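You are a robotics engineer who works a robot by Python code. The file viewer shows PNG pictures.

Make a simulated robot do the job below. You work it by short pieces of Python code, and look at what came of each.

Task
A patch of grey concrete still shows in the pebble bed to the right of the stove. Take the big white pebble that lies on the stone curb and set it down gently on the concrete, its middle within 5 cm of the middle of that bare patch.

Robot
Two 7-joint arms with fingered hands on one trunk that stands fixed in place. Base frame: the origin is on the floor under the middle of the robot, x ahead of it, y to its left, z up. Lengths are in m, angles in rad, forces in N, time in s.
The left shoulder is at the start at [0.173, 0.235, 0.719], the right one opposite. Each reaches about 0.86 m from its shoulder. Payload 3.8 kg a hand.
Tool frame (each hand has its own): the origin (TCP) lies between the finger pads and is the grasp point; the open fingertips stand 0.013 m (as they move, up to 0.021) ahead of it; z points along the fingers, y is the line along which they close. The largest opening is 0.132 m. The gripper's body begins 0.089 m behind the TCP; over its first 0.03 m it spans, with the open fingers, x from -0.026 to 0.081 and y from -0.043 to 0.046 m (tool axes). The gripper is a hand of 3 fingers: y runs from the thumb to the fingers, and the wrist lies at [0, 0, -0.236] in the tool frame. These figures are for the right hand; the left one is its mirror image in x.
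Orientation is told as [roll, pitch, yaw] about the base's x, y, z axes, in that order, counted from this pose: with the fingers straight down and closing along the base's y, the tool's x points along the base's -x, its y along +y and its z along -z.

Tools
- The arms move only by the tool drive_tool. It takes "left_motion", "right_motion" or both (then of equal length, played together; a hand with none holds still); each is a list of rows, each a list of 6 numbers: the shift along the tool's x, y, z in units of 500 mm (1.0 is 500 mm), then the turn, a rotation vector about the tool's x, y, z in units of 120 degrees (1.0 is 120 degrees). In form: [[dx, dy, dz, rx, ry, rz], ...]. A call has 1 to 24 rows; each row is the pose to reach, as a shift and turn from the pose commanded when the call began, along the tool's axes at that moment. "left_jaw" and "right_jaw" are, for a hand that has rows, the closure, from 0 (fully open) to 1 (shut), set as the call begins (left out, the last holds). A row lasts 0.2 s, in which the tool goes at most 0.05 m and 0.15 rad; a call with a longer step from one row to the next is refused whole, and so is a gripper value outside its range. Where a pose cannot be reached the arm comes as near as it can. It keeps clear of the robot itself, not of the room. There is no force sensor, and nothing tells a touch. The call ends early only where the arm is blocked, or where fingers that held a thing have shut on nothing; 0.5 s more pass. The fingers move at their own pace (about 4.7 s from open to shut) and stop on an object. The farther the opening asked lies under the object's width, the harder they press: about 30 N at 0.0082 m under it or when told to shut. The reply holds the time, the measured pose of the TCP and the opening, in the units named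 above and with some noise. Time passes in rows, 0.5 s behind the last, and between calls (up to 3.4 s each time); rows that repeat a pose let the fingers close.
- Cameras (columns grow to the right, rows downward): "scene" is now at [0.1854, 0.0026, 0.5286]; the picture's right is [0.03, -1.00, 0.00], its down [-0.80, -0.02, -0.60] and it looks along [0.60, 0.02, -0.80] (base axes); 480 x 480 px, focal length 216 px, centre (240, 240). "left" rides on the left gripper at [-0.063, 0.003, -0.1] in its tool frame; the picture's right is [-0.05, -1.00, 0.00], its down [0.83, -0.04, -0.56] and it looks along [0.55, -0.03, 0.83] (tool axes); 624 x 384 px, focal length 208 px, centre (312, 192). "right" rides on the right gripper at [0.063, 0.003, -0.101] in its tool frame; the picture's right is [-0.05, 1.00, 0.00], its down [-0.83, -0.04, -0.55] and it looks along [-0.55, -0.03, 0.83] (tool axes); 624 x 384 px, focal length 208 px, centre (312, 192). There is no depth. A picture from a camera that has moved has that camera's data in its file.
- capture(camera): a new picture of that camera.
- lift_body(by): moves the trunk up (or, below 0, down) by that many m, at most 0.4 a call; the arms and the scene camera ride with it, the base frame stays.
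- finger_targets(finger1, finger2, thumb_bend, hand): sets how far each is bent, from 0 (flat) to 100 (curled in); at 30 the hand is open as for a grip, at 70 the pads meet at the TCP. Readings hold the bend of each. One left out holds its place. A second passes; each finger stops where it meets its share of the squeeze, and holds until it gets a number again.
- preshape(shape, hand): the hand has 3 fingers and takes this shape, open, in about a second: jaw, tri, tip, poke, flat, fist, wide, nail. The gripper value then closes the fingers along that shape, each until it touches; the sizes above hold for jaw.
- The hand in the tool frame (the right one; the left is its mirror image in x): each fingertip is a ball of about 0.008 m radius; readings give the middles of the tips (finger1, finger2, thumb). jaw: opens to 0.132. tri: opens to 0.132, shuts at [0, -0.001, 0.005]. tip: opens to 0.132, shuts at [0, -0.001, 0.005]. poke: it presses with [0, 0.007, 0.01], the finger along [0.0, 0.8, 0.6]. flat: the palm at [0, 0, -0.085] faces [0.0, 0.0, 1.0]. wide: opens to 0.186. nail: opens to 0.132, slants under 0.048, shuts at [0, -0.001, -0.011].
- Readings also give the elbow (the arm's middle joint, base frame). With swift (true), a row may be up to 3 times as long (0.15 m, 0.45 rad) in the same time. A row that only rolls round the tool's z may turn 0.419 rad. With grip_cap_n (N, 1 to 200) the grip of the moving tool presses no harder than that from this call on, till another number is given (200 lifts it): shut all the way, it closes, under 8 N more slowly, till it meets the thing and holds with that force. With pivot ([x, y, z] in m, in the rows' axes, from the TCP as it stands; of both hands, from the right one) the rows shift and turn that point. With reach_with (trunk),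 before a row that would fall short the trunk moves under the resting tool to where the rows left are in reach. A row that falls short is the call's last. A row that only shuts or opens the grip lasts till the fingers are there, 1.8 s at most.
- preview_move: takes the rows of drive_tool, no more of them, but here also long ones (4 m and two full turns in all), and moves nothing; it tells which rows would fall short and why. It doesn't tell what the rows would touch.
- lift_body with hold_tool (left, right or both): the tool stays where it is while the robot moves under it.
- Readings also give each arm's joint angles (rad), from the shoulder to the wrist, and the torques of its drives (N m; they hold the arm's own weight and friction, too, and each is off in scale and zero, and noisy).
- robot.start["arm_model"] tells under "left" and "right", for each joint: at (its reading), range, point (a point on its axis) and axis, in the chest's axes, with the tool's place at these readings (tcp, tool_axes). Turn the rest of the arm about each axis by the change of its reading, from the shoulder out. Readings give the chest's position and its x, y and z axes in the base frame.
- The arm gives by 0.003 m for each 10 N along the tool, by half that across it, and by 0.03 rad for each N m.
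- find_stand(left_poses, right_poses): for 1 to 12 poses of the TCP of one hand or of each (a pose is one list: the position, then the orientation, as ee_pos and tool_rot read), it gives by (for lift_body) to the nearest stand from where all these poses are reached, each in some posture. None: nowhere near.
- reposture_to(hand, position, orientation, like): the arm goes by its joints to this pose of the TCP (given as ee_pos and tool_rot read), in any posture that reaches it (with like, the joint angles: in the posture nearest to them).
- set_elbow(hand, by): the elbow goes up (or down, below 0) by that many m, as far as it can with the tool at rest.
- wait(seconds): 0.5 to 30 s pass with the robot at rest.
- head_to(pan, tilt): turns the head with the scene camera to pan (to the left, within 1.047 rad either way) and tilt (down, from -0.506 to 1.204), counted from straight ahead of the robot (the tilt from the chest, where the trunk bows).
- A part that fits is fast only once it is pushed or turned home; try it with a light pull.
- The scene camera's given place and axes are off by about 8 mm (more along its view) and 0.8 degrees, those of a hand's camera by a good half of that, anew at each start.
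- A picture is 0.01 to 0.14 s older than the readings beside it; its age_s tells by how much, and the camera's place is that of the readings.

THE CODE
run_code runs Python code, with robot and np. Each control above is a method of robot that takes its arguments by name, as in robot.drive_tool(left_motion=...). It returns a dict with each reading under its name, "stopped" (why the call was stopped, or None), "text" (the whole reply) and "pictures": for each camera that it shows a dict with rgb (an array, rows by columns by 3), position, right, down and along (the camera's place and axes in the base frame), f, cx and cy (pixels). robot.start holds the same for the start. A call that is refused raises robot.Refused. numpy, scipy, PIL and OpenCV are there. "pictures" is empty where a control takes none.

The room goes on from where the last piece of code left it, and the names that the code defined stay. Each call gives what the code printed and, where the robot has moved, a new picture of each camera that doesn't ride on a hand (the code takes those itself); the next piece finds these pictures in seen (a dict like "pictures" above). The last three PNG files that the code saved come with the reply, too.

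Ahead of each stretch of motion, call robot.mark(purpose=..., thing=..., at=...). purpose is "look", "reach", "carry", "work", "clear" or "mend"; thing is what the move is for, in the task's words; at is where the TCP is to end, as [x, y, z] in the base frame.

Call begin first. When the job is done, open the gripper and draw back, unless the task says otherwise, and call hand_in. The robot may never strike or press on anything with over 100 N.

Request:
begin()

```text
The code runs in /workdir/runs/start0.
time: 0.0
left_ee_pos: [0.5638, 0.0979, 0.4923]
left_tool_rot: [0.001, -0.003, 0.0]
left_finger_gap: 0.1319
left_shape: jaw
left_bend: [30.0, 30.0, 30.0]
left_fingertips: [[-0.0126, 0.0742, 0.005], [0.0119, 0.0738, 0.0046], [-0.0008, -0.075, 0.0036]]
left_joint angles: [1.939, 0.934, -0.869, 1.873, -1.749, 1.869, -0.274]
left_joint torques: [15.0, 4.68, 5.82, 1.7, 0.1, -0.07, 0.03]
left_elbow: [0.4632, 0.3639, 0.6441]
right_ee_pos: [0.4557, -0.2742, 0.4687]
right_tool_rot: [-0.002, -0.002, 0.001]
right_finger_gap: 0.132
right_shape: jaw
right_bend: [30.0, 30.0, 30.0]
right_fingertips: [[0.012, 0.0743, 0.0048], [-0.0122, 0.0744, 0.0049], [0.0, -0.0743, 0.0036]]
right_joint angles: [1.222, 1.489, -0.305, 2.347, 1.501, -1.724, -0.443]
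right_joint torques: [7.11, 13.71, 4.24, 0.09, -0.05, 0.0, 0.12]
right_elbow: [0.3032, -0.5269, 0.6651]
trunk travel left (down, up): [-0.031, 0.451]
chest position: [0.1267, 0.0006, 0.7297]
chest axes: [[0.6754, -0.0001, -0.7375], [0.0002, 1.0, 0.0], [0.7375, -0.0002, 0.6754]]
head pan, tilt: [0.028, 0.922]
at 0 s; pictures: scene
```

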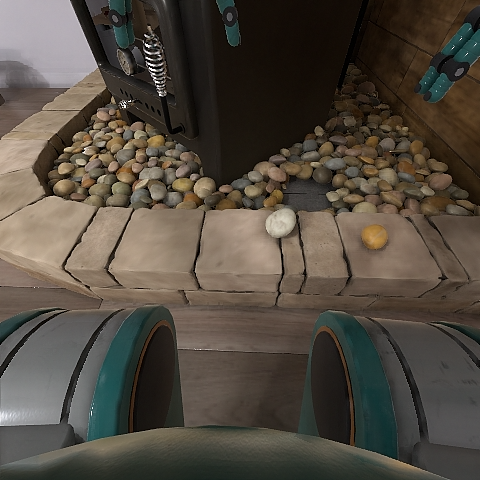

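```python
from PIL import Image
import json
print(robot.start.keys())
print(robot.start['arm_model'])
P={}
for c in ['scene','left','right']:
    r=robot.capture(camera=c)
    p=r['pictures'][c]; P[c]=p
    print(c,{k:v for k,v in p.items() if k!='rgb'})
Image.fromarray(P['scene']['rgb']).crop((200,110,440,310)).resize((1200,1000),Image.BICUBIC).save('s.png')
Image.fromarray(P['left']['rgb']).resize((1248,768),Image.BICUBIC).save('l.png')
Image.fromarray(P['right']['rgb']).resize((1248,768),Image.BICUBIC).save('r.png')
```

```text
dict_keys(['stopped', 'text', 'time', 'left_ee_pos', 'left_tool_rot', 'left_finger_gap', 'left_shape', 'left_bend', 'left_fingertips', 'left_joint angles', 'left_joint torques', 'left_elbow', 'right_ee_pos', 'right_tool_rot', 'right_finger_gap', 'right_shape', 'right_bend', 'right_fingertips', 'right_joint angles', 'right_joint torques', 'right_elbow', 'trunk travel left (down, up)', 'chest position', 'chest axes', 'head pan, tilt', 'pictures', 'arm_model'])
{'left': {'at': [1.93941, 0.9341, -0.86882, 1.87256, -1.74812, 1.86977, -0.27419], 'range': [[-1.15192, 2.96706], [-0.40143, 2.56563], [-2.56563, 2.56563], [0.03491, 2.51327], [-2.86234, 2.86234], [-2.00713, 2.00713], [-3.00197, 3.00197]], 'point': [[0.02, 0.1739, 0.0], [0.039, 0.2347, 0.0265], [0.1117, 0.2812, 0.0703], [0.2869, 0.3654, 0.1886], [0.3058, 0.2843, 0.2433], [0.2972, 0.0981, 0.3223], [0.3377, 0.0981, 0.2851]], 'axis': [[0.0, -0.9553, -0.2955], [-0.3603, -0.2757, 0.8912], [-0.7515, -0.4802, -0.4524], [0.6319, -0.3272, -0.7026], [0.0425, 0.9198, -0.3901], [0.6502, 0.271, 0.7098], [-0.7374, 0.0003, 0.6755]], 'slides': [False, False, False, False, False, False, False], 'tcp': [0.4715, 0.0981, 0.1626], 'tool_axes': [[-0.6755, -0.0002, -0.7374], [0.0, 1.0, -0.0004], [0.7374, -0.0003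, -0.6755]]}, 'right': {'at': [1.22208, 1.48824, -0.30508, 2.34712, 1.50011, -1.72473, -0.44401], 'range': [[-1.15192, 2.96706], [-0.40143, 2.56563], [-2.56563, 2.56563], [0.03491, 2.51327], [-2.86234, 2.86234], [-2.00713, 2.00713], [-3.00197, 3.00197]], 'point': [[0.02, -0.1739, 0.0], [0.0392, -0.2389, 0.0128], [0.0731, -0.3283, 0.0276], [0.1697, -0.5267, 0.0836], [0.2058, -0.454, 0.1416], [0.2409, -0.2733, 0.2257], [0.2815, -0.2734, 0.1886]], 'axis': [[0.0, -0.9553, 0.2955], [-0.3417, -0.2777, -0.8978], [0.3509, -0.924, 0.1523], [-0.729, -0.1675, 0.6637], [0.1734, 0.8928, 0.4158], [0.6091, -0.429, 0.6671], [0.7382, -0.001, -0.6746]], 'slides': [False, False, False, False, False, False, False], 'tcp': [0.4153, -0.2736, 0.0663], 'tool_axes': [[-0.6746, -0.0006, -0.7382], [0.0003, 1.0, -0.0011], [0.7382, -0.001, -0.6746]]}}
scene {'position': array([0.1854, 0.0026, 0.5286]), 'right': array([ 0.0274, -0.9996,  0.    ]), 'down': array([-0.7967, -0.0219, -0.6039]), 'along': array([ 0.6037,  0.0166, -0.797 ]), 'f': 216.5, 'cx': 240.0, 'cy': 240.0, 'age_s': 0.106}
left {'position': array([0.6275, 0.1023, 0.5941]), 'right': array([ 5.190e-02, -9.986e-01, -3.000e-04]), 'down': array([-0.8311, -0.0434,  0.5546]), 'along': array([-0.5538, -0.0285, -0.8322]), 'f': 207.7, 'cx': 312.0, 'cy': 192.0, 'age_s': 0.117}
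right {'position': array([ 0.394 , -0.2706,  0.5688]), 'right': array([ 5.260e-02,  9.986e-01, -7.000e-04]), 'down': array([ 0.8301, -0.0433,  0.556 ]), 'along': array([ 0.5552, -0.0298, -0.8312]), 'f': 207.7, 'cx': 312.0, 'cy': 192.0, 'age_s': 0.102}
at 0 s; pictures: s.png, l.png, r.png
```

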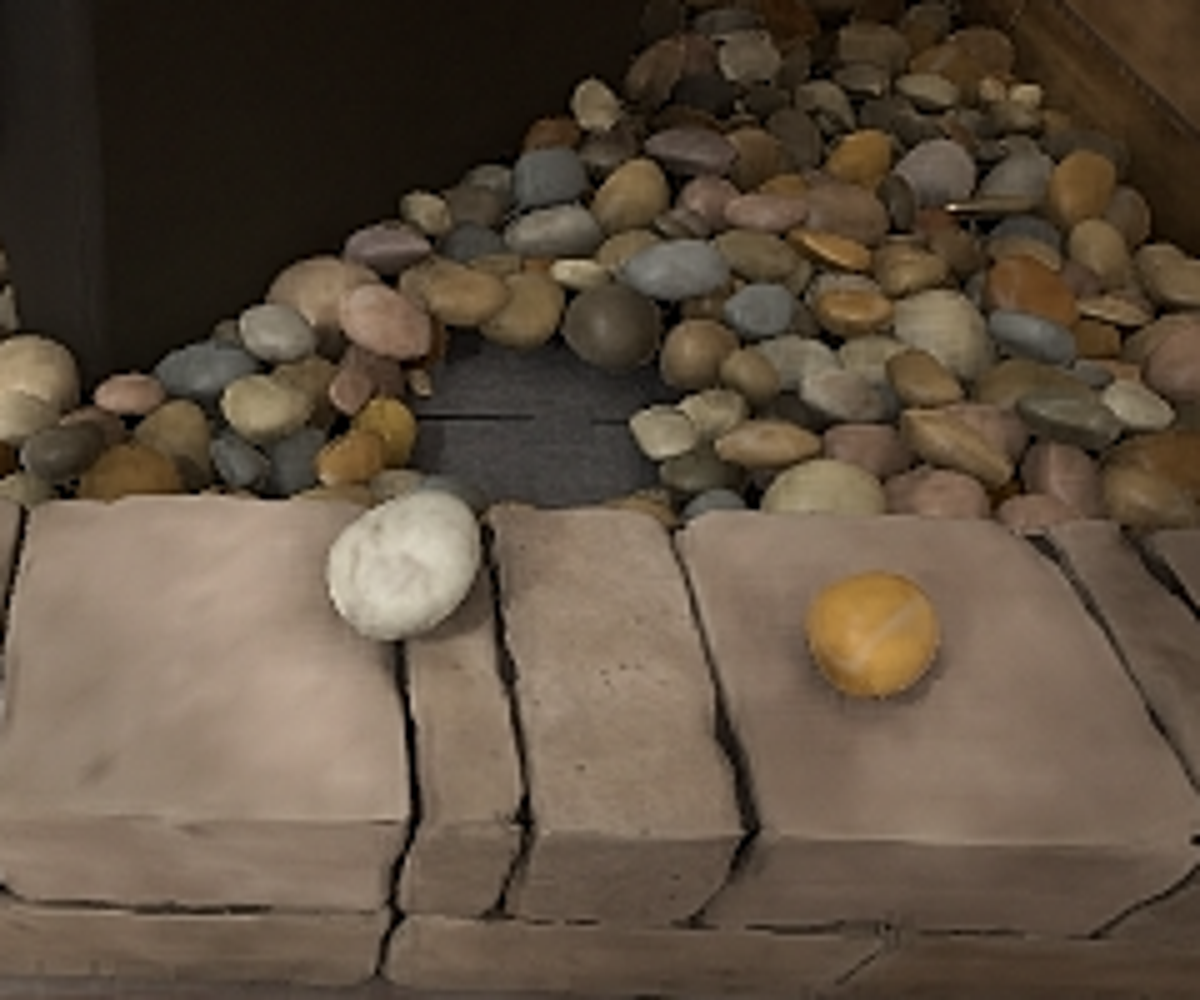

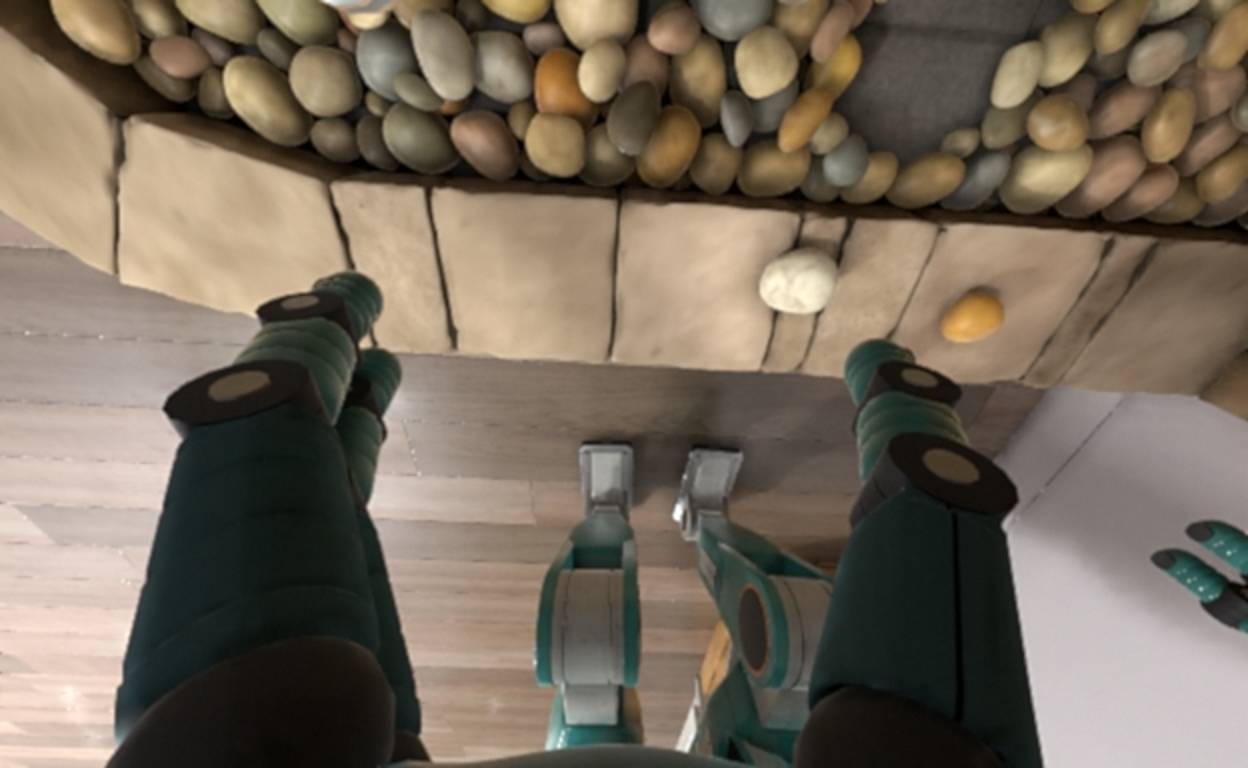

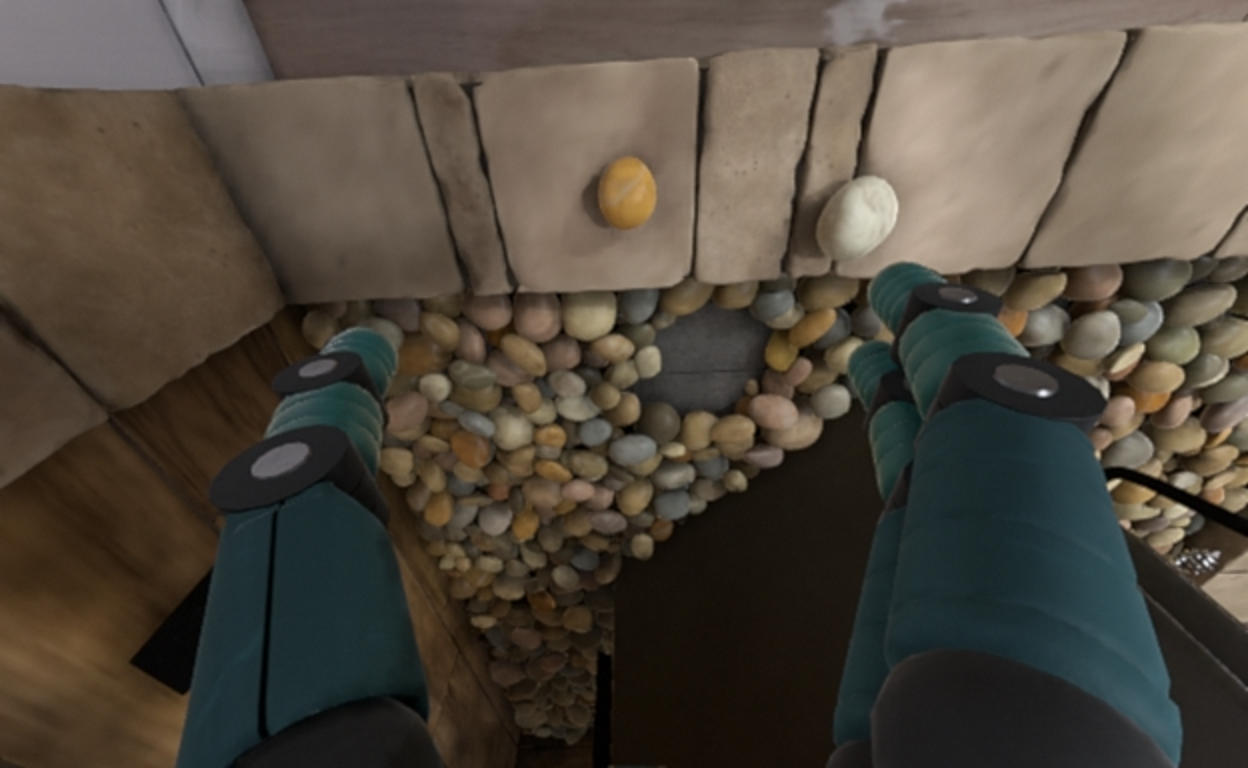

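```python
def ray(p,u,v):
    d=p['along']+p['right']*(u-p['cx'])/p['f']+p['down']*(v-p['cy'])/p['f']
    return np.array(p['position']),d/np.linalg.norm(d)
def tri(obs):
    A=np.zeros((3,3));b=np.zeros(3);R=[]
    for p,u,v in obs:
        o,d=ray(p,u,v);M=np.eye(3)-np.outer(d,d);A+=M;b+=M@o;R.append((o,M))
    x=np.linalg.solve(A,b)
    return x.round(4),[round(float(np.linalg.norm(M@(x-o))),4) for o,M in R]
def proj(p,x):
    d=np.array(x)-p['position'];z=d@p['along']
    return np.array([p['cx']+p['f']*(d@p['right'])/z,p['cy']+p['f']*(d@p['down'])/z])
def onz(p,u,v,z):
    o,d=ray(p,u,v);return (o+d*(z-o[2])/d[2]).round(4)
S=lambda u,v:(P['scene'],200+u/5,110+v/5)
L=lambda u,v:(P['left'],u/2,v/2)
R=lambda u,v:(P['right'],u/2,v/2)
print('white',tri([S(404,565),L(798,282),R(857,217)]))
print('orange',tri([S(873,634),L(972,315),R(627,192)]))
print('curb near crack',tri([S(755,832),R(700,62)]))
print('curb near crack2',tri([S(412,820),R(880,46),L(765,368)]))
print('curb far crack',tri([S(678,530),R(694,277),L(941,227)]))
print('yellow',tri([S(385,430),R(781,351),L(838,65)]))
print('pale',tri([S(662,431),R(648,361),L(1016,74)]))
def crop(p,box,s,name):
    im=Image.fromarray(p['rgb']).crop(box);im=im.resize((im.width*s,im.height*s),Image.BICUBIC)
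    a=np.array(im).astype(float)/255; Image.fromarray((a**0.7*255).astype(np.uint8)).save(name)
crop(P['scene'],(255,160,355,250),10,'s.png')
crop(P['left'],(370,0,530,170),6,'l.png')
crop(P['right'],(300,75,460,235),6,'r.png')
```

```text
white (array([ 0.4876, -0.0758,  0.191 ]), [0.0018, 0.0047, 0.004])
orange (array([ 0.4609, -0.27  ,  0.1841]), [0.0075, 0.0067, 0.0062])
curb near crack (array([ 0.3751, -0.2053,  0.164 ]), [0.0084, 0.0084])
curb near crack2 (array([ 0.3743, -0.0758,  0.1715]), [0.0071, 0.0079, 0.0046])
curb far crack (array([ 0.5417, -0.2114,  0.1633]), [0.0032, 0.0036, 0.0062])
yellow (array([ 0.6653, -0.09  ,  0.1101]), [0.0013, 0.0055, 0.006])
pale (array([ 0.6699, -0.2548,  0.1098]), [0.0049, 0.0027, 0.0064])
at 0 s; pictures: s.png, l.png, r.png
```

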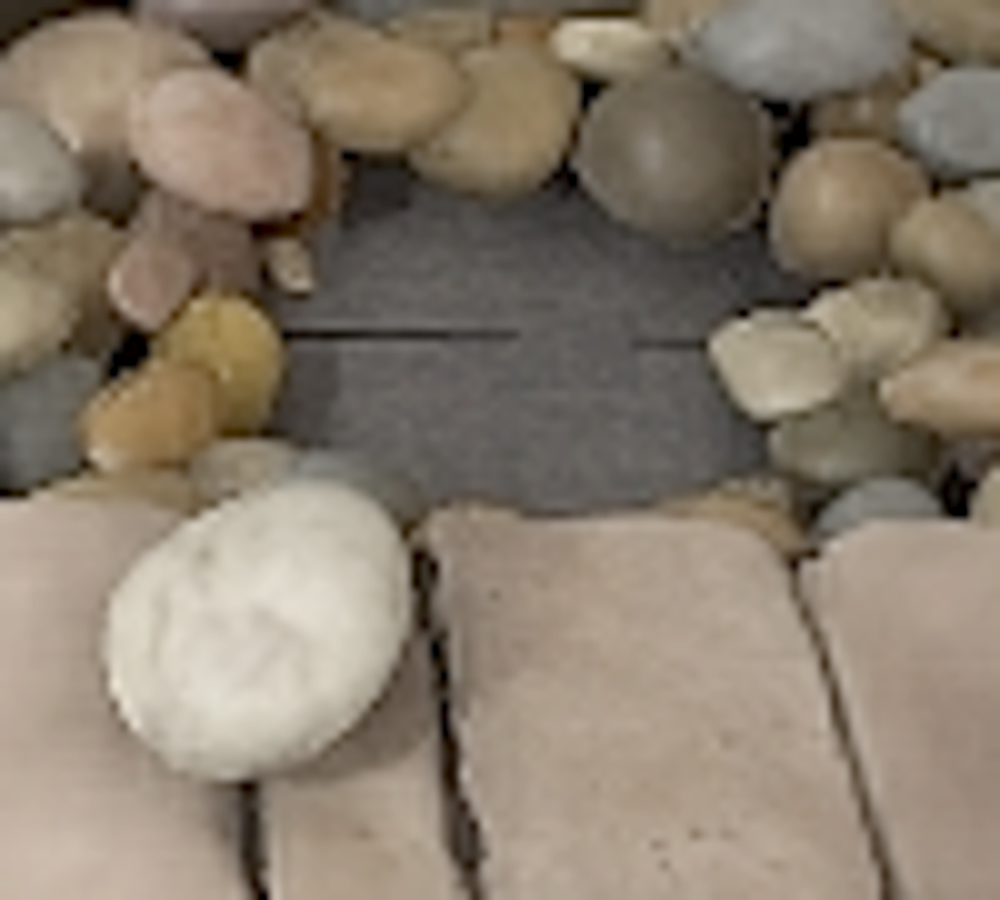

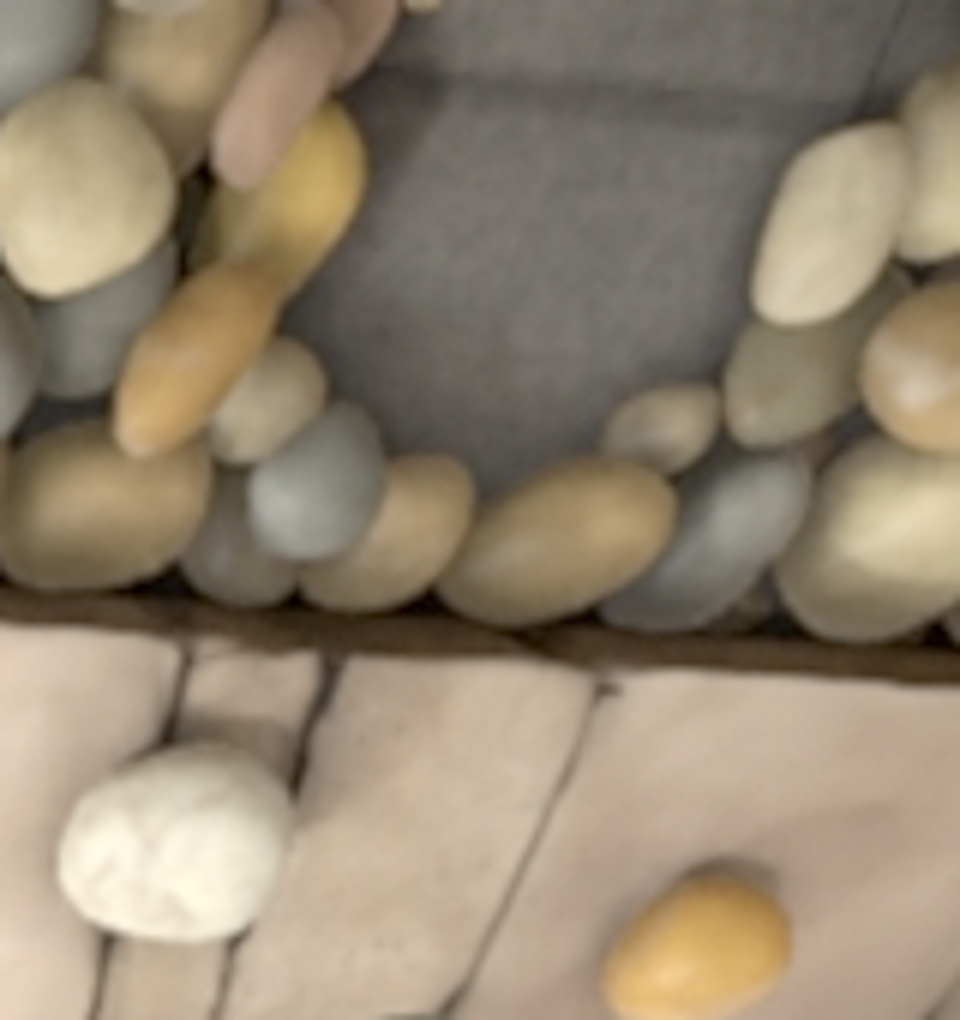

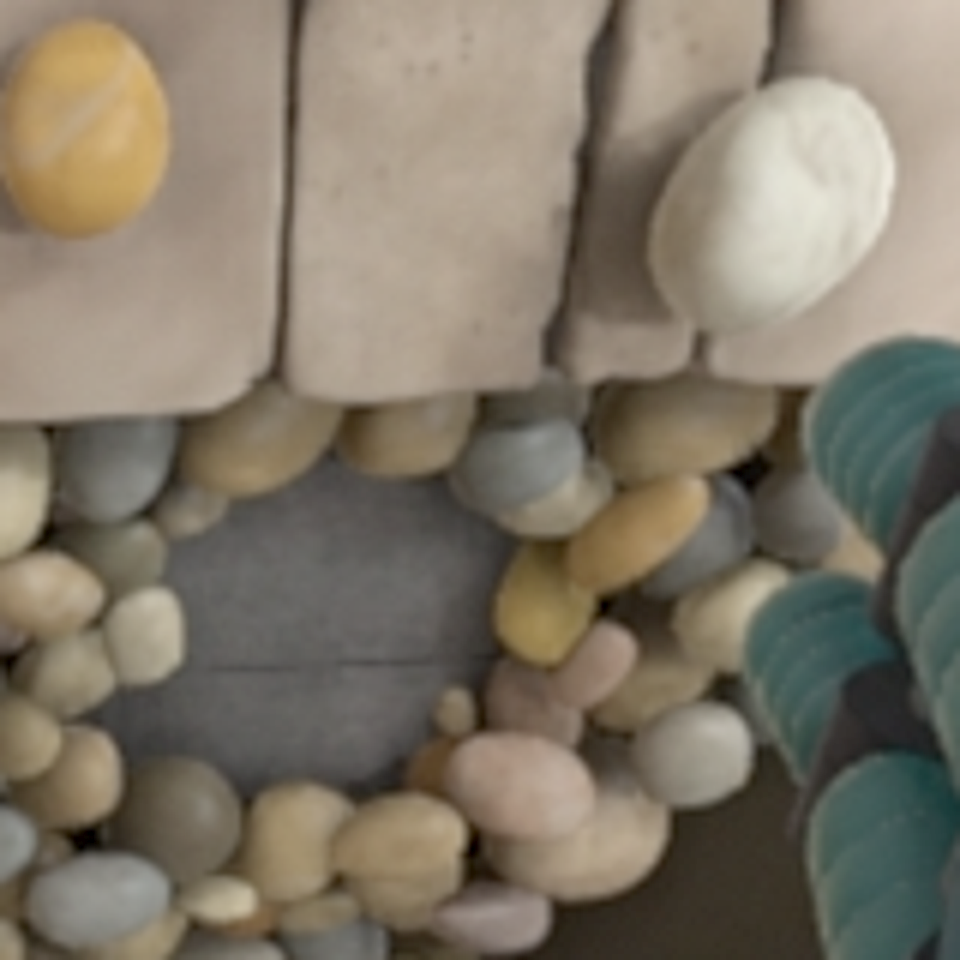

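```python
from scipy.optimize import least_squares
from scipy.spatial.transform import Rotation as Rot
import cv2
s2=lambda u,v:('scene',255+u/10,160+v/10)
l2=lambda u,v:('left',370+u/6,v/6)
r2=lambda u,v:('right',300+u/6,75+v/6)
s1=lambda u,v:('scene',200+u/5,110+v/5)
l1=lambda u,v:('left',u/2,v/2)
r1=lambda u,v:('right',u/2,v/2)
F={'white':[s2(260,630),l2(178,843),r2(772,205)],
'orange':[s1(873,634),l2(698,950),r2(85,130)],
'pale':[s2(778,365),l2(832,224),r2(145,637)],
'olong':[s2(150,415),l2(197,357),r2(640,535)],
'pinks':[s2(153,278),l2(278,97),r2(595,665)],
'tiny':[s2(290,265),r2(455,712)],
'dark':[s2(675,153),r2(175,820)],
'pinkb':[s2(220,143),r2(520,785)],
'greyw':[s1(277,332),r2(695,755)],
'brown':[s2(848,210),r2(72,778)],
'blue':[s1(677,269),r2(98,900)],
'bluel':[l2(316,482),r2(520,462)],
'tan':[s1(767,443),l1(1058,123),r1(609,350)],
'crackfar':[s2(797,566),l2(603,680),r2(277,375)],
'cracknear':[s1(412,820),r1(880,46),l1(765,368)],
'cracknear2':[s1(523,822),r1(822,50),l1(803,372)],
'bigpale':[l1(1045,179),r1(589,314)],
'cream':[s1(265,407),l1(766,62)],
}
def adj(p,c):
    q=dict(p);Rm=Rot.from_rotvec(c[3:]).as_matrix()
    q['position']=p['position']+c[:3]
    for k in['right','down','along']:q[k]=Rm@p[k]
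    return q
names=list(F);cams=['scene','left','right']
X0=np.array([tri([(P[c],u,v) for c,u,v in F[n]])[0] for n in names])
def res(x):
    C={c:adj(P[c],x[6*i:6*i+6]) for i,c in enumerate(cams)};X=x[18:].reshape(-1,3);r=[]
    for n,pt in zip(names,X):
        for c,u,v in F[n]: r+=list((proj(C[c],pt)-[u,v])/(1.2 if 'crack' in n else 0.5))
    for i,k in enumerate([1,.55,.55]):
        r+=list(x[6*i:6*i+3]/(.006*k))+list(x[6*i+3:6*i+6]/(.010*k))
    return np.array(r)
sol=least_squares(res,np.r_[np.zeros(18),X0.ravel()],loss='soft_l1')
print(sol.cost,sol.x[:18].reshape(3,6).round(4))
C={c:adj(P[c],sol.x[6*i:6*i+6]) for i,c in enumerate(cams)}
for n,pt in zip(names,sol.x[18:].reshape(-1,3)):print(n,pt.round(4))
for z in[.06,.07,.08,.09,.1]:
    print(z,[onz(C[c],u,v,z)[:2] for c,u,v in[s2(400,333),l2(500,90),r2(400,662)]])
crop(P['scene'],(0,0,480,260),3,'s.png')
crop(P['right'],(150,120,624,384),3,'r.png')
```

```text
19.97885768681339 [[-0.0091 -0.0016  0.0227 -0.0016  0.0018  0.004 ]
 [-0.0017  0.0004  0.0003 -0.0033  0.0003  0.0002]
 [ 0.0076  0.0001 -0.0027  0.0017 -0.0017 -0.0084]]
white [ 0.4925 -0.0787  0.1979]
orange [ 0.4622 -0.2708  0.1961]
pale [ 0.669  -0.2565  0.1224]
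olong [ 0.6253 -0.0677  0.1376]
pinks [ 0.6877 -0.0732  0.134 ]
tiny [ 0.7216 -0.1202  0.1121]
dark [ 0.7657 -0.245   0.1241]
pinkb [ 0.7432 -0.0966  0.1397]
greyw [ 0.726  -0.0286  0.1451]
brown [ 0.7355 -0.2907  0.1274]
blue [ 0.7876 -0.2816  0.1515]
bluel [ 0.5935 -0.1167  0.1367]
tan [ 0.6347 -0.298   0.1448]
crackfar [ 0.5433 -0.2142  0.1706]
cracknear [ 0.3779 -0.0786  0.1743]
cracknear2 [ 0.3776 -0.1224  0.1782]
bigpale [ 0.5886 -0.3197  0.1395]
cream [ 0.6649 -0.0209  0.1375]
0.06 [array([ 0.7518, -0.1686]), array([ 0.7035, -0.1743]), array([ 0.7275, -0.1324])]
0.07 [array([ 0.7401, -0.1652]), array([ 0.7021, -0.1691]), array([ 0.721 , -0.1351])]
0.08 [array([ 0.7284, -0.1617]), array([ 0.7006, -0.1639]), array([ 0.7146, -0.1379])]
0.09 [array([ 0.7167, -0.1583]), array([ 0.6992, -0.1587]), array([ 0.7082, -0.1406])]
0.1 [array([ 0.705 , -0.1548]), array([ 0.6977, -0.1536]), array([ 0.7017, -0.1433])]
at 0 s; pictures: s.png, r.png
```

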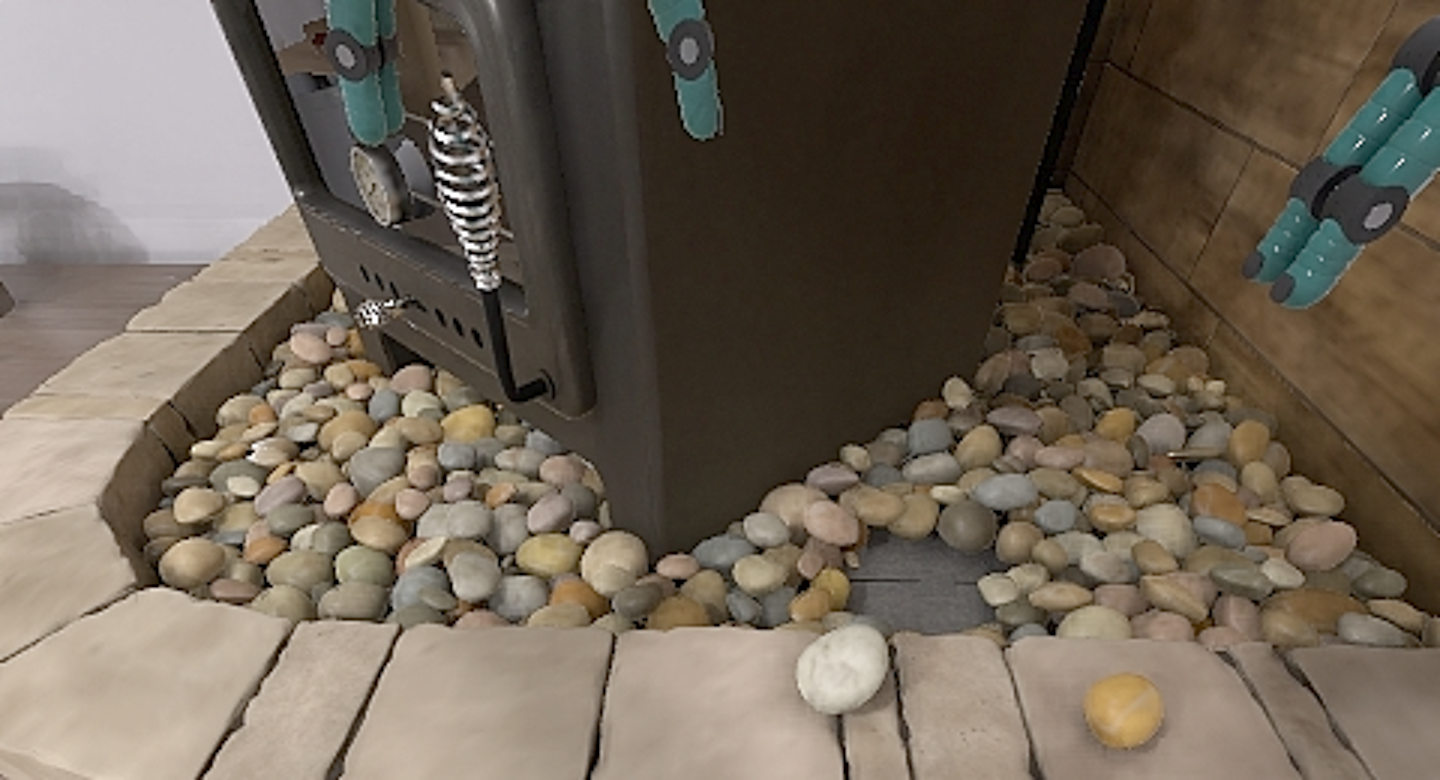

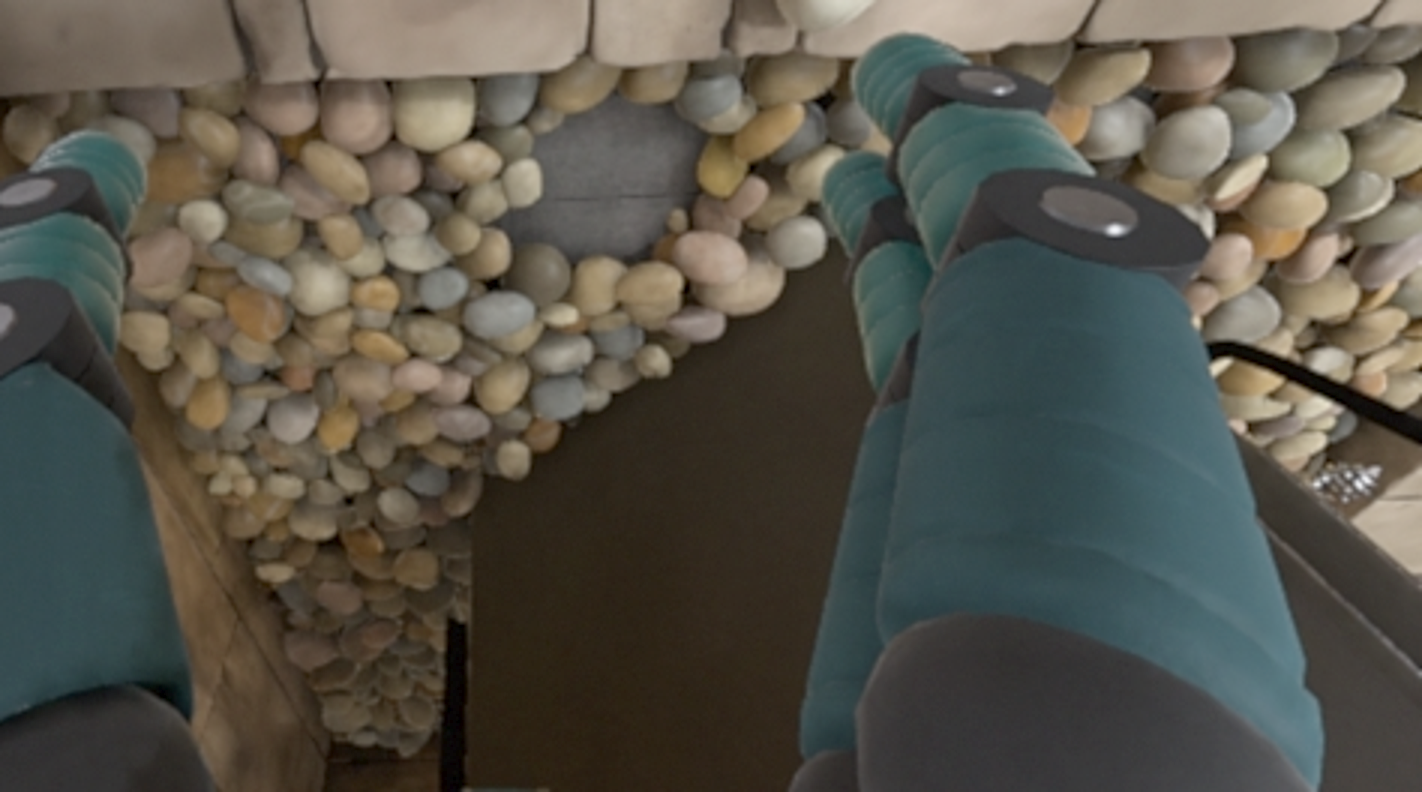

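```python
R0=np.diag([-1.,1,-1])
def toolR(rpy):return Rot.from_euler('xyz',rpy).as_matrix()@R0
st=robot.start
tips={}
for h in['left','right']:
    Rm=toolR(st[h+'_tool_rot'])
    tips[h]=[np.array(st[h+'_ee_pos'])+Rm@np.array(t) for t in st[h+'_fingertips']]
from PIL import ImageDraw
def over(cam,box,s,pts):
    im=Image.fromarray(P[cam]['rgb']).crop(box);im=im.resize((im.width*s,im.height*s),Image.BICUBIC);d=ImageDraw.Draw(im)
    for x in pts:
        for cc,col in[(P[cam],'red'),(C[cam],'yellow')]:
            uv=(proj(cc,x)-box[:2])*s;r=0.008*cc['f']/((x-cc['position'])@cc['along'])*s
            d.ellipse([uv[0]-r,uv[1]-r,uv[0]+r,uv[1]+r],outline=col)
    return im
over('scene',(100,0,480,120),4,tips['left']+tips['right']).save('s.png')
over('left',(120,110,624,330),3,tips['left']+tips['right']).save('l.png')
# pebble outlines
cont={}
for c,u,v in F['white']:
    u,v=int(u),int(v);w=32;s=6
    im=cv2.resize(P[c]['rgb'][v-w:v+w,u-w:u+w],None,fx=s,fy=s,interpolation=cv2.INTER_CUBIC)
    m=np.full(im.shape[:2],cv2.GC_BGD,np.uint8)
    cv2.circle(m,(w*s,w*s),27*s,cv2.GC_PR_BGD,-1);cv2.circle(m,(w*s,w*s),(14 if c=='scene' else 17)*s,cv2.GC_PR_FGD,-1);cv2.circle(m,(w*s,w*s),(11 if c=='scene' else 14)*s,cv2.GC_FGD,-1)
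    cv2.grabCut(im,m,None,np.zeros((1,65)),np.zeros((1,65)),5,cv2.GC_INIT_WITH_MASK)
    k=max(cv2.findContours((m&1).astype(np.uint8),cv2.RETR_EXTERNAL,cv2.CHAIN_APPROX_NONE)[0],key=len)
    cv2.drawContours(im,[k],-1,(255,0,0),1)
    cont[c]=((k[::8,0]+.5)/s+[u-w,v-w],im)
Image.fromarray(np.hstack([cont[c][1] for c in cams])).save('r.png')
def fit_ell(views,x0):
    def rr(x):
        Rm=Rot.from_euler('z',x[6]).as_matrix();r=[]
        for cam,pts in views:
            for u,v in pts:
                o,d=ray(cam,u,v);o=Rm.T@(o-x[:3])/x[3:6];d=Rm.T@d/x[3:6];d/=np.linalg.norm(d)
                r.append((np.linalg.norm(o-d*(o@d))-1)*30)
        return r
    s=least_squares(rr,x0,loss='soft_l1');return s.x,np.std(s.fun)
print(fit_ell([(C[c],cont[c][0]) for c in cams],[.49,-.078,.197,.037,.03,.022,-.6]))
```

```text
(array([ 0.49217646, -0.07814809,  0.19893473,  0.03515656,  0.02878352,
        0.03303926, -0.86467362]), np.float64(2.4063725368878335))
at 0 s; pictures: s.png, l.png, r.png
```

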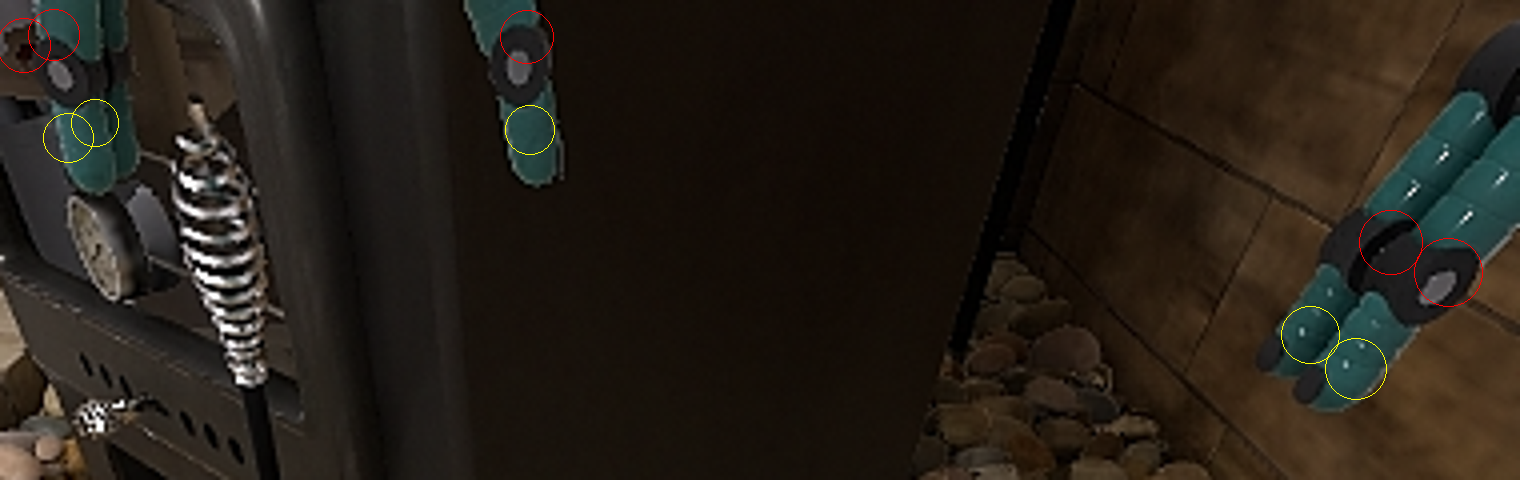

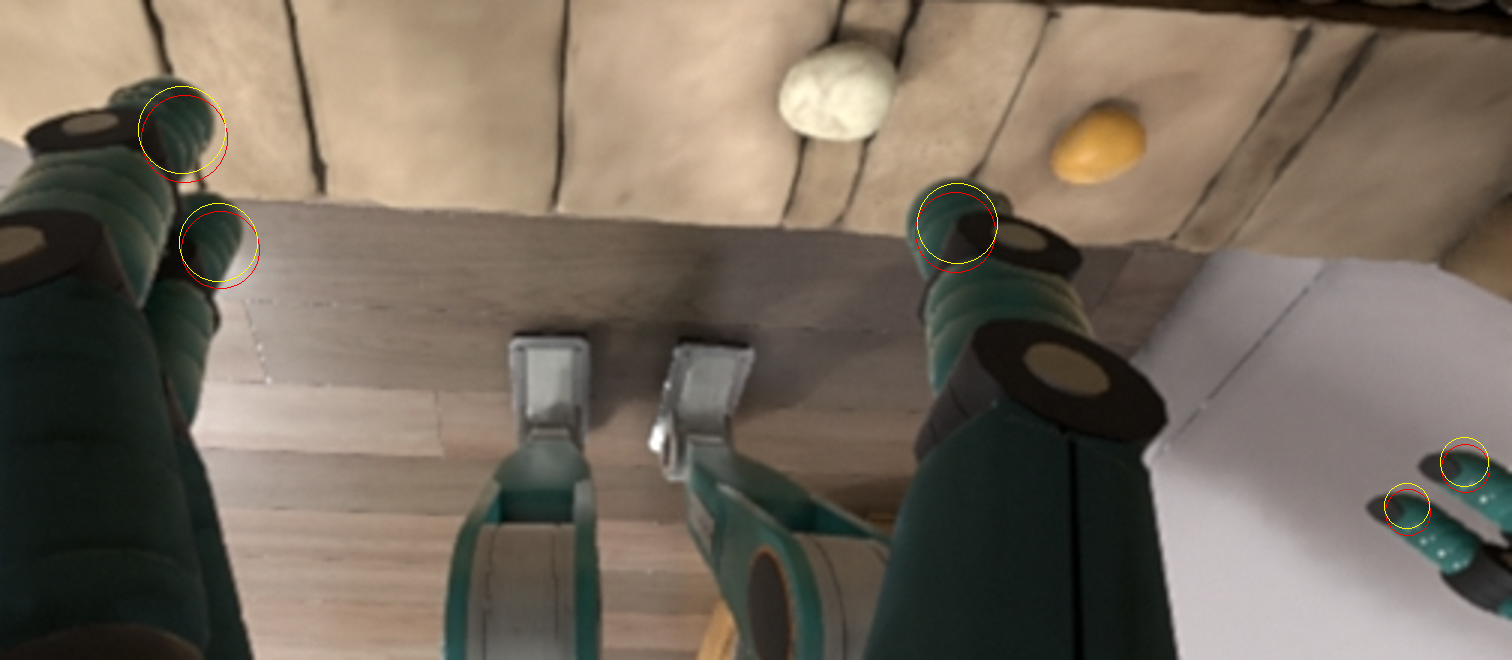

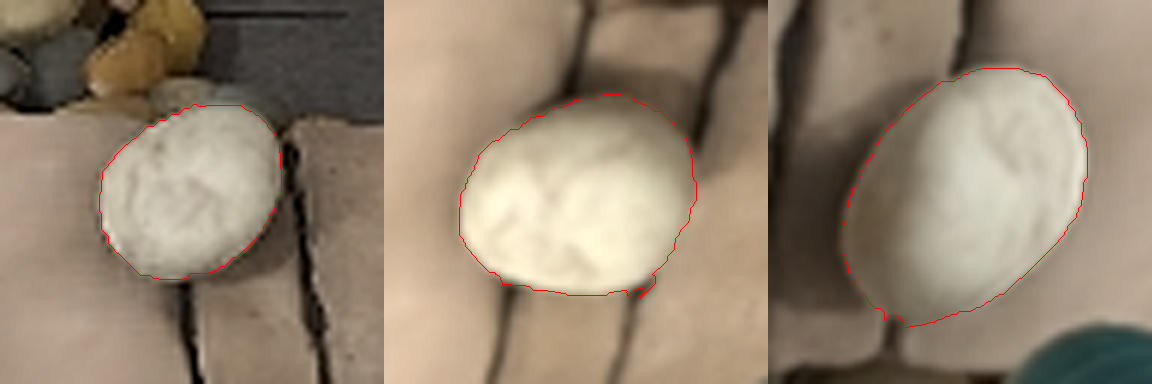

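```python
K=[('scene',tips['left'][2],100+536/4,162/4),('scene',tips['left'][1],100+93/4,170/4),('scene',tips['left'][0],100+117/4,155/4),
('scene',tips['right'][0],100+1330/4,383/4),('scene',tips['right'][1],100+1290/4,350/4),
('left',tips['right'][1],120+1400/3,110+515/3),('left',tips['right'][0],120+1455/3,110+470/3)]
print([ (proj(C[c],x).round(1),round(u,1),round(v,1)) for c,x,u,v in K])
K[-2],K[-1]=[(K[i][0],min(tips['right'][:2],key=lambda t:np.linalg.norm(proj(C['left'],t)-K[i][2:])),*K[i][2:]) for i in(-2,-1)]
def proj(p,x):
    d=np.array(x)-p['position'];z=d@p['along'];n=np.array([d@p['right'],d@p['down']])/z
    k=p.get('k',0);m=n.copy()
    if k:
        r=np.linalg.norm(n);q=r
        for _ in range(12):q-=(q*(1+k*q*q)-r)/(1+3*k*q*q)
        m=n*q/max(r,1e-9)
    return np.array([p['cx'],p['cy']])+p['f']*m
def ray(p,u,v):
    m=np.array([u-p['cx'],v-p['cy']])/p['f'];m=m*(1+p.get('k',0)*(m@m))
    d=p['along']+p['right']*m[0]+p['down']*m[1]
    return np.array(p['position']),d/np.linalg.norm(d)
def adj(p,c):
    q=dict(p);Rm=Rot.from_rotvec(c[3:6]).as_matrix()
    q['position']=p['position']+c[:3];q['k']=c[6];q['f']=p['f']*(1+c[7])
    for k in['right','down','along']:q[k]=Rm@p[k]
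    return q
for sk,sf in[(1e-4,1e-4),(1e-4,.1),(.1,.03),(.1,1e-4)]:
    def res(x):
        C={c:adj(P[c],x[8*i:8*i+8]) for i,c in enumerate(cams)};X=x[24:].reshape(-1,3);r=[]
        for n,pt in zip(names,X):
            for c,u,v in F[n]: r+=list((proj(C[c],pt)-[u,v])/(1.2 if 'crack' in n else 0.5))
        for c,pt,u,v in K:r+=list((proj(C[c],pt)-[u,v])/1.5)
        for i,k in enumerate([1,.55,.55]):
            r+=list(x[8*i:8*i+3]/(.007*k))+list(x[8*i+3:8*i+6]/(.010*k))+[x[8*i+6]/sk,x[8*i+7]/sf]
        return np.array(r)
    sol=least_squares(res,np.r_[np.zeros(24),X0.ravel()],loss='soft_l1',x_scale='jac')
    print(sk,sf,sol.cost);print(sol.x[:24].reshape(3,8).round(4))
    C={c:adj(P[c],sol.x[8*i:8*i+8]) for i,c in enumerate(cams)}
    XX=dict(zip(names,sol.x[24:].reshape(-1,3).round(4)))
    print([(n,XX[n]) for n in['white','tiny','crackfar','cracknear']])
    print(fit_ell([(C[c],cont[c][0]) for c in cams],[.49,-.078,.197,.037,.03,.022,-.6]))
```

```text
[(array([232.5,  32.4]), 234.0, 40.5), (array([117.1,  34.5]), 123.2, 42.5), (array([123.6,  30.7]), 129.2, 38.8), (array([439.1,  92.1]), 432.5, 95.8), (array([427.6,  83.8]), 422.5, 87.5), (array([608.2, 264. ]), 586.7, 281.7), (array([589. , 278.7]), 605.0, 266.7)]
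0.0001 0.0001 23.8118898466806
[[-0.0156 -0.0017  0.0304  0.0073  0.0021  0.0054  0.      0.    ]
 [ 0.0022  0.0038  0.002  -0.0025 -0.0009  0.0034  0.     -0.    ]
 [ 0.008  -0.0034 -0.0005  0.0045 -0.0042 -0.0072 -0.      0.    ]]
[('white', array([ 0.4954, -0.0776,  0.1941])), ('tiny', array([ 0.7294, -0.1189,  0.1066])), ('crackfar', array([ 0.5474, -0.2157,  0.1654])), ('cracknear', array([ 0.3786, -0.0777,  0.1694]))]
(array([ 0.49516212, -0.07704845,  0.19489163,  0.03583384,  0.02937527,
        0.03410692, -0.89657723]), np.float64(2.302143366790372))
0.0001 0.1 23.280028458924882
[[-0.0165 -0.0018  0.0309  0.0063  0.0004  0.0059  0.      0.0045]
 [ 0.0017  0.0037  0.0007 -0.0001 -0.0005  0.002   0.     -0.0114]
 [ 0.0071 -0.0035  0.0008  0.0046 -0.006  -0.0064 -0.      0.0069]]
[('white', array([ 0.4963, -0.0777,  0.1936])), ('tiny', array([ 0.731 , -0.119 ,  0.1059])), ('crackfar', array([ 0.5485, -0.2159,  0.1653])), ('cracknear', array([ 0.3793, -0.0779,  0.1692]))]
(array([ 0.49603805, -0.07715868,  0.19453458,  0.0359046 ,  0.02944567,
        0.03408625, -0.88869262]), np.float64(2.3485831908469192))
0.1 0.03 19.58374950361634
[[-0.0091 -0.0009  0.0184  0.0039 -0.0037  0.0044  0.0386 -0.0044]
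 [-0.0004  0.0012 -0.0032 -0.0011  0.0008  0.001   0.0147  0.0039]
 [ 0.0064 -0.0007  0.0017  0.0021 -0.0038 -0.0055 -0.0092  0.0031]]
[('white', array([ 0.4942, -0.0765,  0.1953])), ('tiny', array([ 0.7258, -0.1182,  0.1103])), ('crackfar', array([ 0.546 , -0.2135,  0.1675])), ('cracknear', array([ 0.379 , -0.0768,  0.1705]))]
(array([ 0.49383769, -0.07590125,  0.19653856,  0.03540902,  0.02896196,
        0.03294148, -0.86519728]), np.float64(2.347686798893665))
0.1 0.0001 19.743670257798243
[[-0.011  -0.0007  0.0205  0.0037 -0.0049  0.004   0.0321 -0.    ]
 [-0.0006  0.0011 -0.0036 -0.0004  0.0009  0.0008  0.0142  0.    ]
 [ 0.0074 -0.0008  0.0012  0.002  -0.0037 -0.0056 -0.0086  0.    ]]
[('white', array([ 0.4945, -0.0765,  0.1955])), ('tiny', array([ 0.7263, -0.1181,  0.1105])), ('crackfar', array([ 0.5464, -0.2135,  0.1675])), ('cracknear', array([ 0.3792, -0.0768,  0.1706]))]
(array([ 0.49419595, -0.07591961,  0.19666159,  0.03543426,  0.02900873,
        0.03299788, -0.86598104]), np.float64(2.352596820028371))
at 0 s; pictures: none, as the robot has not moved
```

```python
def fit_ell3(views,x0):
    def rr(x):
        Rm=Rot.from_euler('xyz',[x[7],x[8],x[6]]).as_matrix();r=[]
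        for cam,pts in views:
            for u,v in pts:
                o,d=ray(cam,u,v);o=Rm.T@(o-x[:3])/x[3:6];d=Rm.T@d/x[3:6];d/=np.linalg.norm(d)
                r.append((np.linalg.norm(o-d*(o@d))-1)*30)
        return r+[x[7],x[8]]
    s=least_squares(rr,x0,loss='soft_l1');return s.x.round(4),np.std(s.fun)
print(fit_ell3([(C[c],cont[c][0]) for c in cams],[.49,-.078,.197,.037,.03,.022,-.6,0,0]))
edge=[(335,460),(420,480),(490,520),(497,600),(485,680),(420,750),(370,800),(290,783),(180,755),(110,720),(185,650),(170,550),(240,500)]
E=np.array([onz(C['right'],*r2(*e)[1:],0.108) for e in edge]);print(E[:,:2]);
M=cv2.moments(E[:,:2].astype(np.float32)*1000);print('patch',M['m10']/M['m00'],M['m01']/M['m00'])
print('stove base',[onz(C['scene'],u/3,v/3,.14) for u,v in[(660,550),(800,480),(975,370)]])
print('wall base',[onz(C['scene'],u/3,v/3,.13) for u,v in[(1420,590),(1230,390),(1070,200)]])
cmd={'p':np.array(st['right_ee_pos']),'R':toolR(st['right_tool_rot'])}
def rows_for(poses,base=None):
    b=base or cmd
    return [list(map(float,np.r_[b['R'].T@(p-b['p'])/.5,Rot.from_matrix(b['R'].T@Rm).as_rotvec()/np.radians(120)])) for p,Rm in poses]
Rg=toolR([0,np.radians(-10),np.radians(-50)]);print(Rg)
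for yaw in[-50,-25,0]:
    Rp=toolR([0,np.radians(-10),np.radians(yaw)])
    g=np.array([.494,-.076,.195])
    ps=[(g-Rg[:,2]*.1,Rg),(g,Rg),(g+[0,0,.06],Rg),(np.array([.68,-.185,.22]),Rp),(np.array([.68,-.185,.12]),Rp)]
    print(yaw,robot.preview_move(right_motion=rows_for(ps))['text'])
```

```text
(array([ 0.4942, -0.0761,  0.1963,  0.0361,  0.0269,  0.0318, -0.9966,
        1.1053, -0.4749]), np.float64(1.5350281822703908))
[[ 0.6034 -0.1784]
 [ 0.6139 -0.144 ]
 [ 0.6333 -0.1139]
 [ 0.671  -0.1061]
 [ 0.7115 -0.1061]
 [ 0.7484 -0.131 ]
 [ 0.7764 -0.1517]
 [ 0.764  -0.1897]
 [ 0.7447 -0.2409]
 [ 0.7232 -0.2723]
 [ 0.6881 -0.2382]
 [ 0.6392 -0.244 ]
 [ 0.6184 -0.2156]]
patch 688.7451380731441 -178.852572709011
stove base [array([0.6988, 0.0797, 0.14  ]), array([ 0.8262, -0.0651,  0.14  ]), array([ 1.1052, -0.3192,  0.14  ])]
wall base [array([ 0.6784, -0.6795,  0.13  ]), array([ 1.0902, -0.6739,  0.13  ]), array([ 1.9939, -0.729 ,  0.13  ])]
[[-0.63302222  0.76604444  0.1116189 ]
 [ 0.75440651  0.64278761 -0.13302222]
 [-0.17364818  0.         -0.98480775]]
-50 every row is in reach
right fingertips at the last pose, as now bent (base frame): [[0.73, -0.128, 0.113], [0.745, -0.146, 0.117], [0.623, -0.233, 0.116]]
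-25 every row is in reach
right fingertips at the last pose, as now bent (base frame): [[0.702, -0.112, 0.113], [0.723, -0.122, 0.117], [0.649, -0.252, 0.116]]
0 every row is in reach
right fingertips at the last pose, as now bent (base frame): [[0.669, -0.11, 0.113], [0.693, -0.11, 0.117], [0.681, -0.259, 0.116]]
at 0 s; pictures: scene
```

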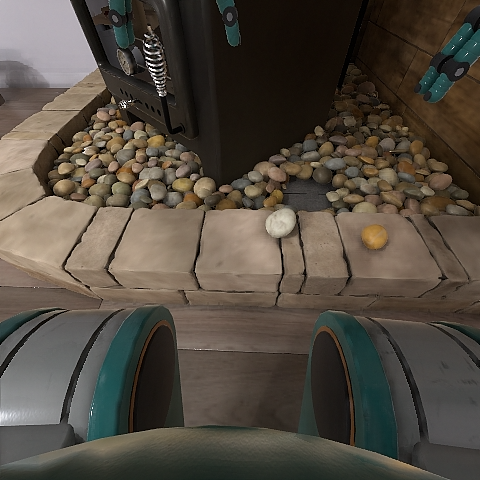

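```python
from scipy.spatial.transform import Slerp
def drive(poses,**kw):
    r=robot.drive_tool(right_motion=rows_for(poses),**kw)
    cmd['p'],cmd['R']=np.array(poses[-1][0]),poses[-1][1]
    print({k:r[k] for k in['stopped','time','right_ee_pos','right_tool_rot','right_finger_gap','right_bend','right_fingertips','right_joint torques','right_elbow','left_ee_pos']})
    return r
def line(p,Rm,n):
    sl=Slerp([0,1],Rot.from_matrix([cmd['R'],Rm]));t=np.arange(1,n+1)/n;s=.35*t+.65*(3*t*t-2*t**3)
    return [(cmd['p']+(np.array(p)-cmd['p'])*a,sl(min(a,1)).as_matrix()) for a in s]
pre=g-Rg[:,2]*.08
robot.mark(purpose='reach',thing='big white pebble',at=pre.round(3).tolist())
r=drive(line(pre,Rg,9),right_jaw=0.25)
H1=robot.capture(camera='right')['pictures']['right']
Image.fromarray(H1['rgb']).resize((1248,768),Image.BICUBIC).save('r.png')
print(proj(H1,[.494,-.076,.196])*2)
```

```text
{'stopped': None, 'time': 2.2, 'right_ee_pos': [0.4855, -0.066, 0.2744], 'right_tool_rot': [-0.001, -0.178, -0.872], 'right_finger_gap': 0.096, 'right_bend': [40.0, 40.0, 41.0], 'right_fingertips': [[0.0121, 0.0561, 0.005], [-0.0119, 0.0575, 0.0059], [-0.0002, -0.0579, 0.0043]], 'right_joint torques': [11.5, 3.04, 3.77, 3.32, -0.18, -0.19, 0.14], 'right_elbow': [0.3866, -0.324, 0.4959], 'left_ee_pos': [0.5638, 0.0979, 0.4924]}
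[622.73532581 276.97344026]
at 2 s; pictures: scene, r.png
```

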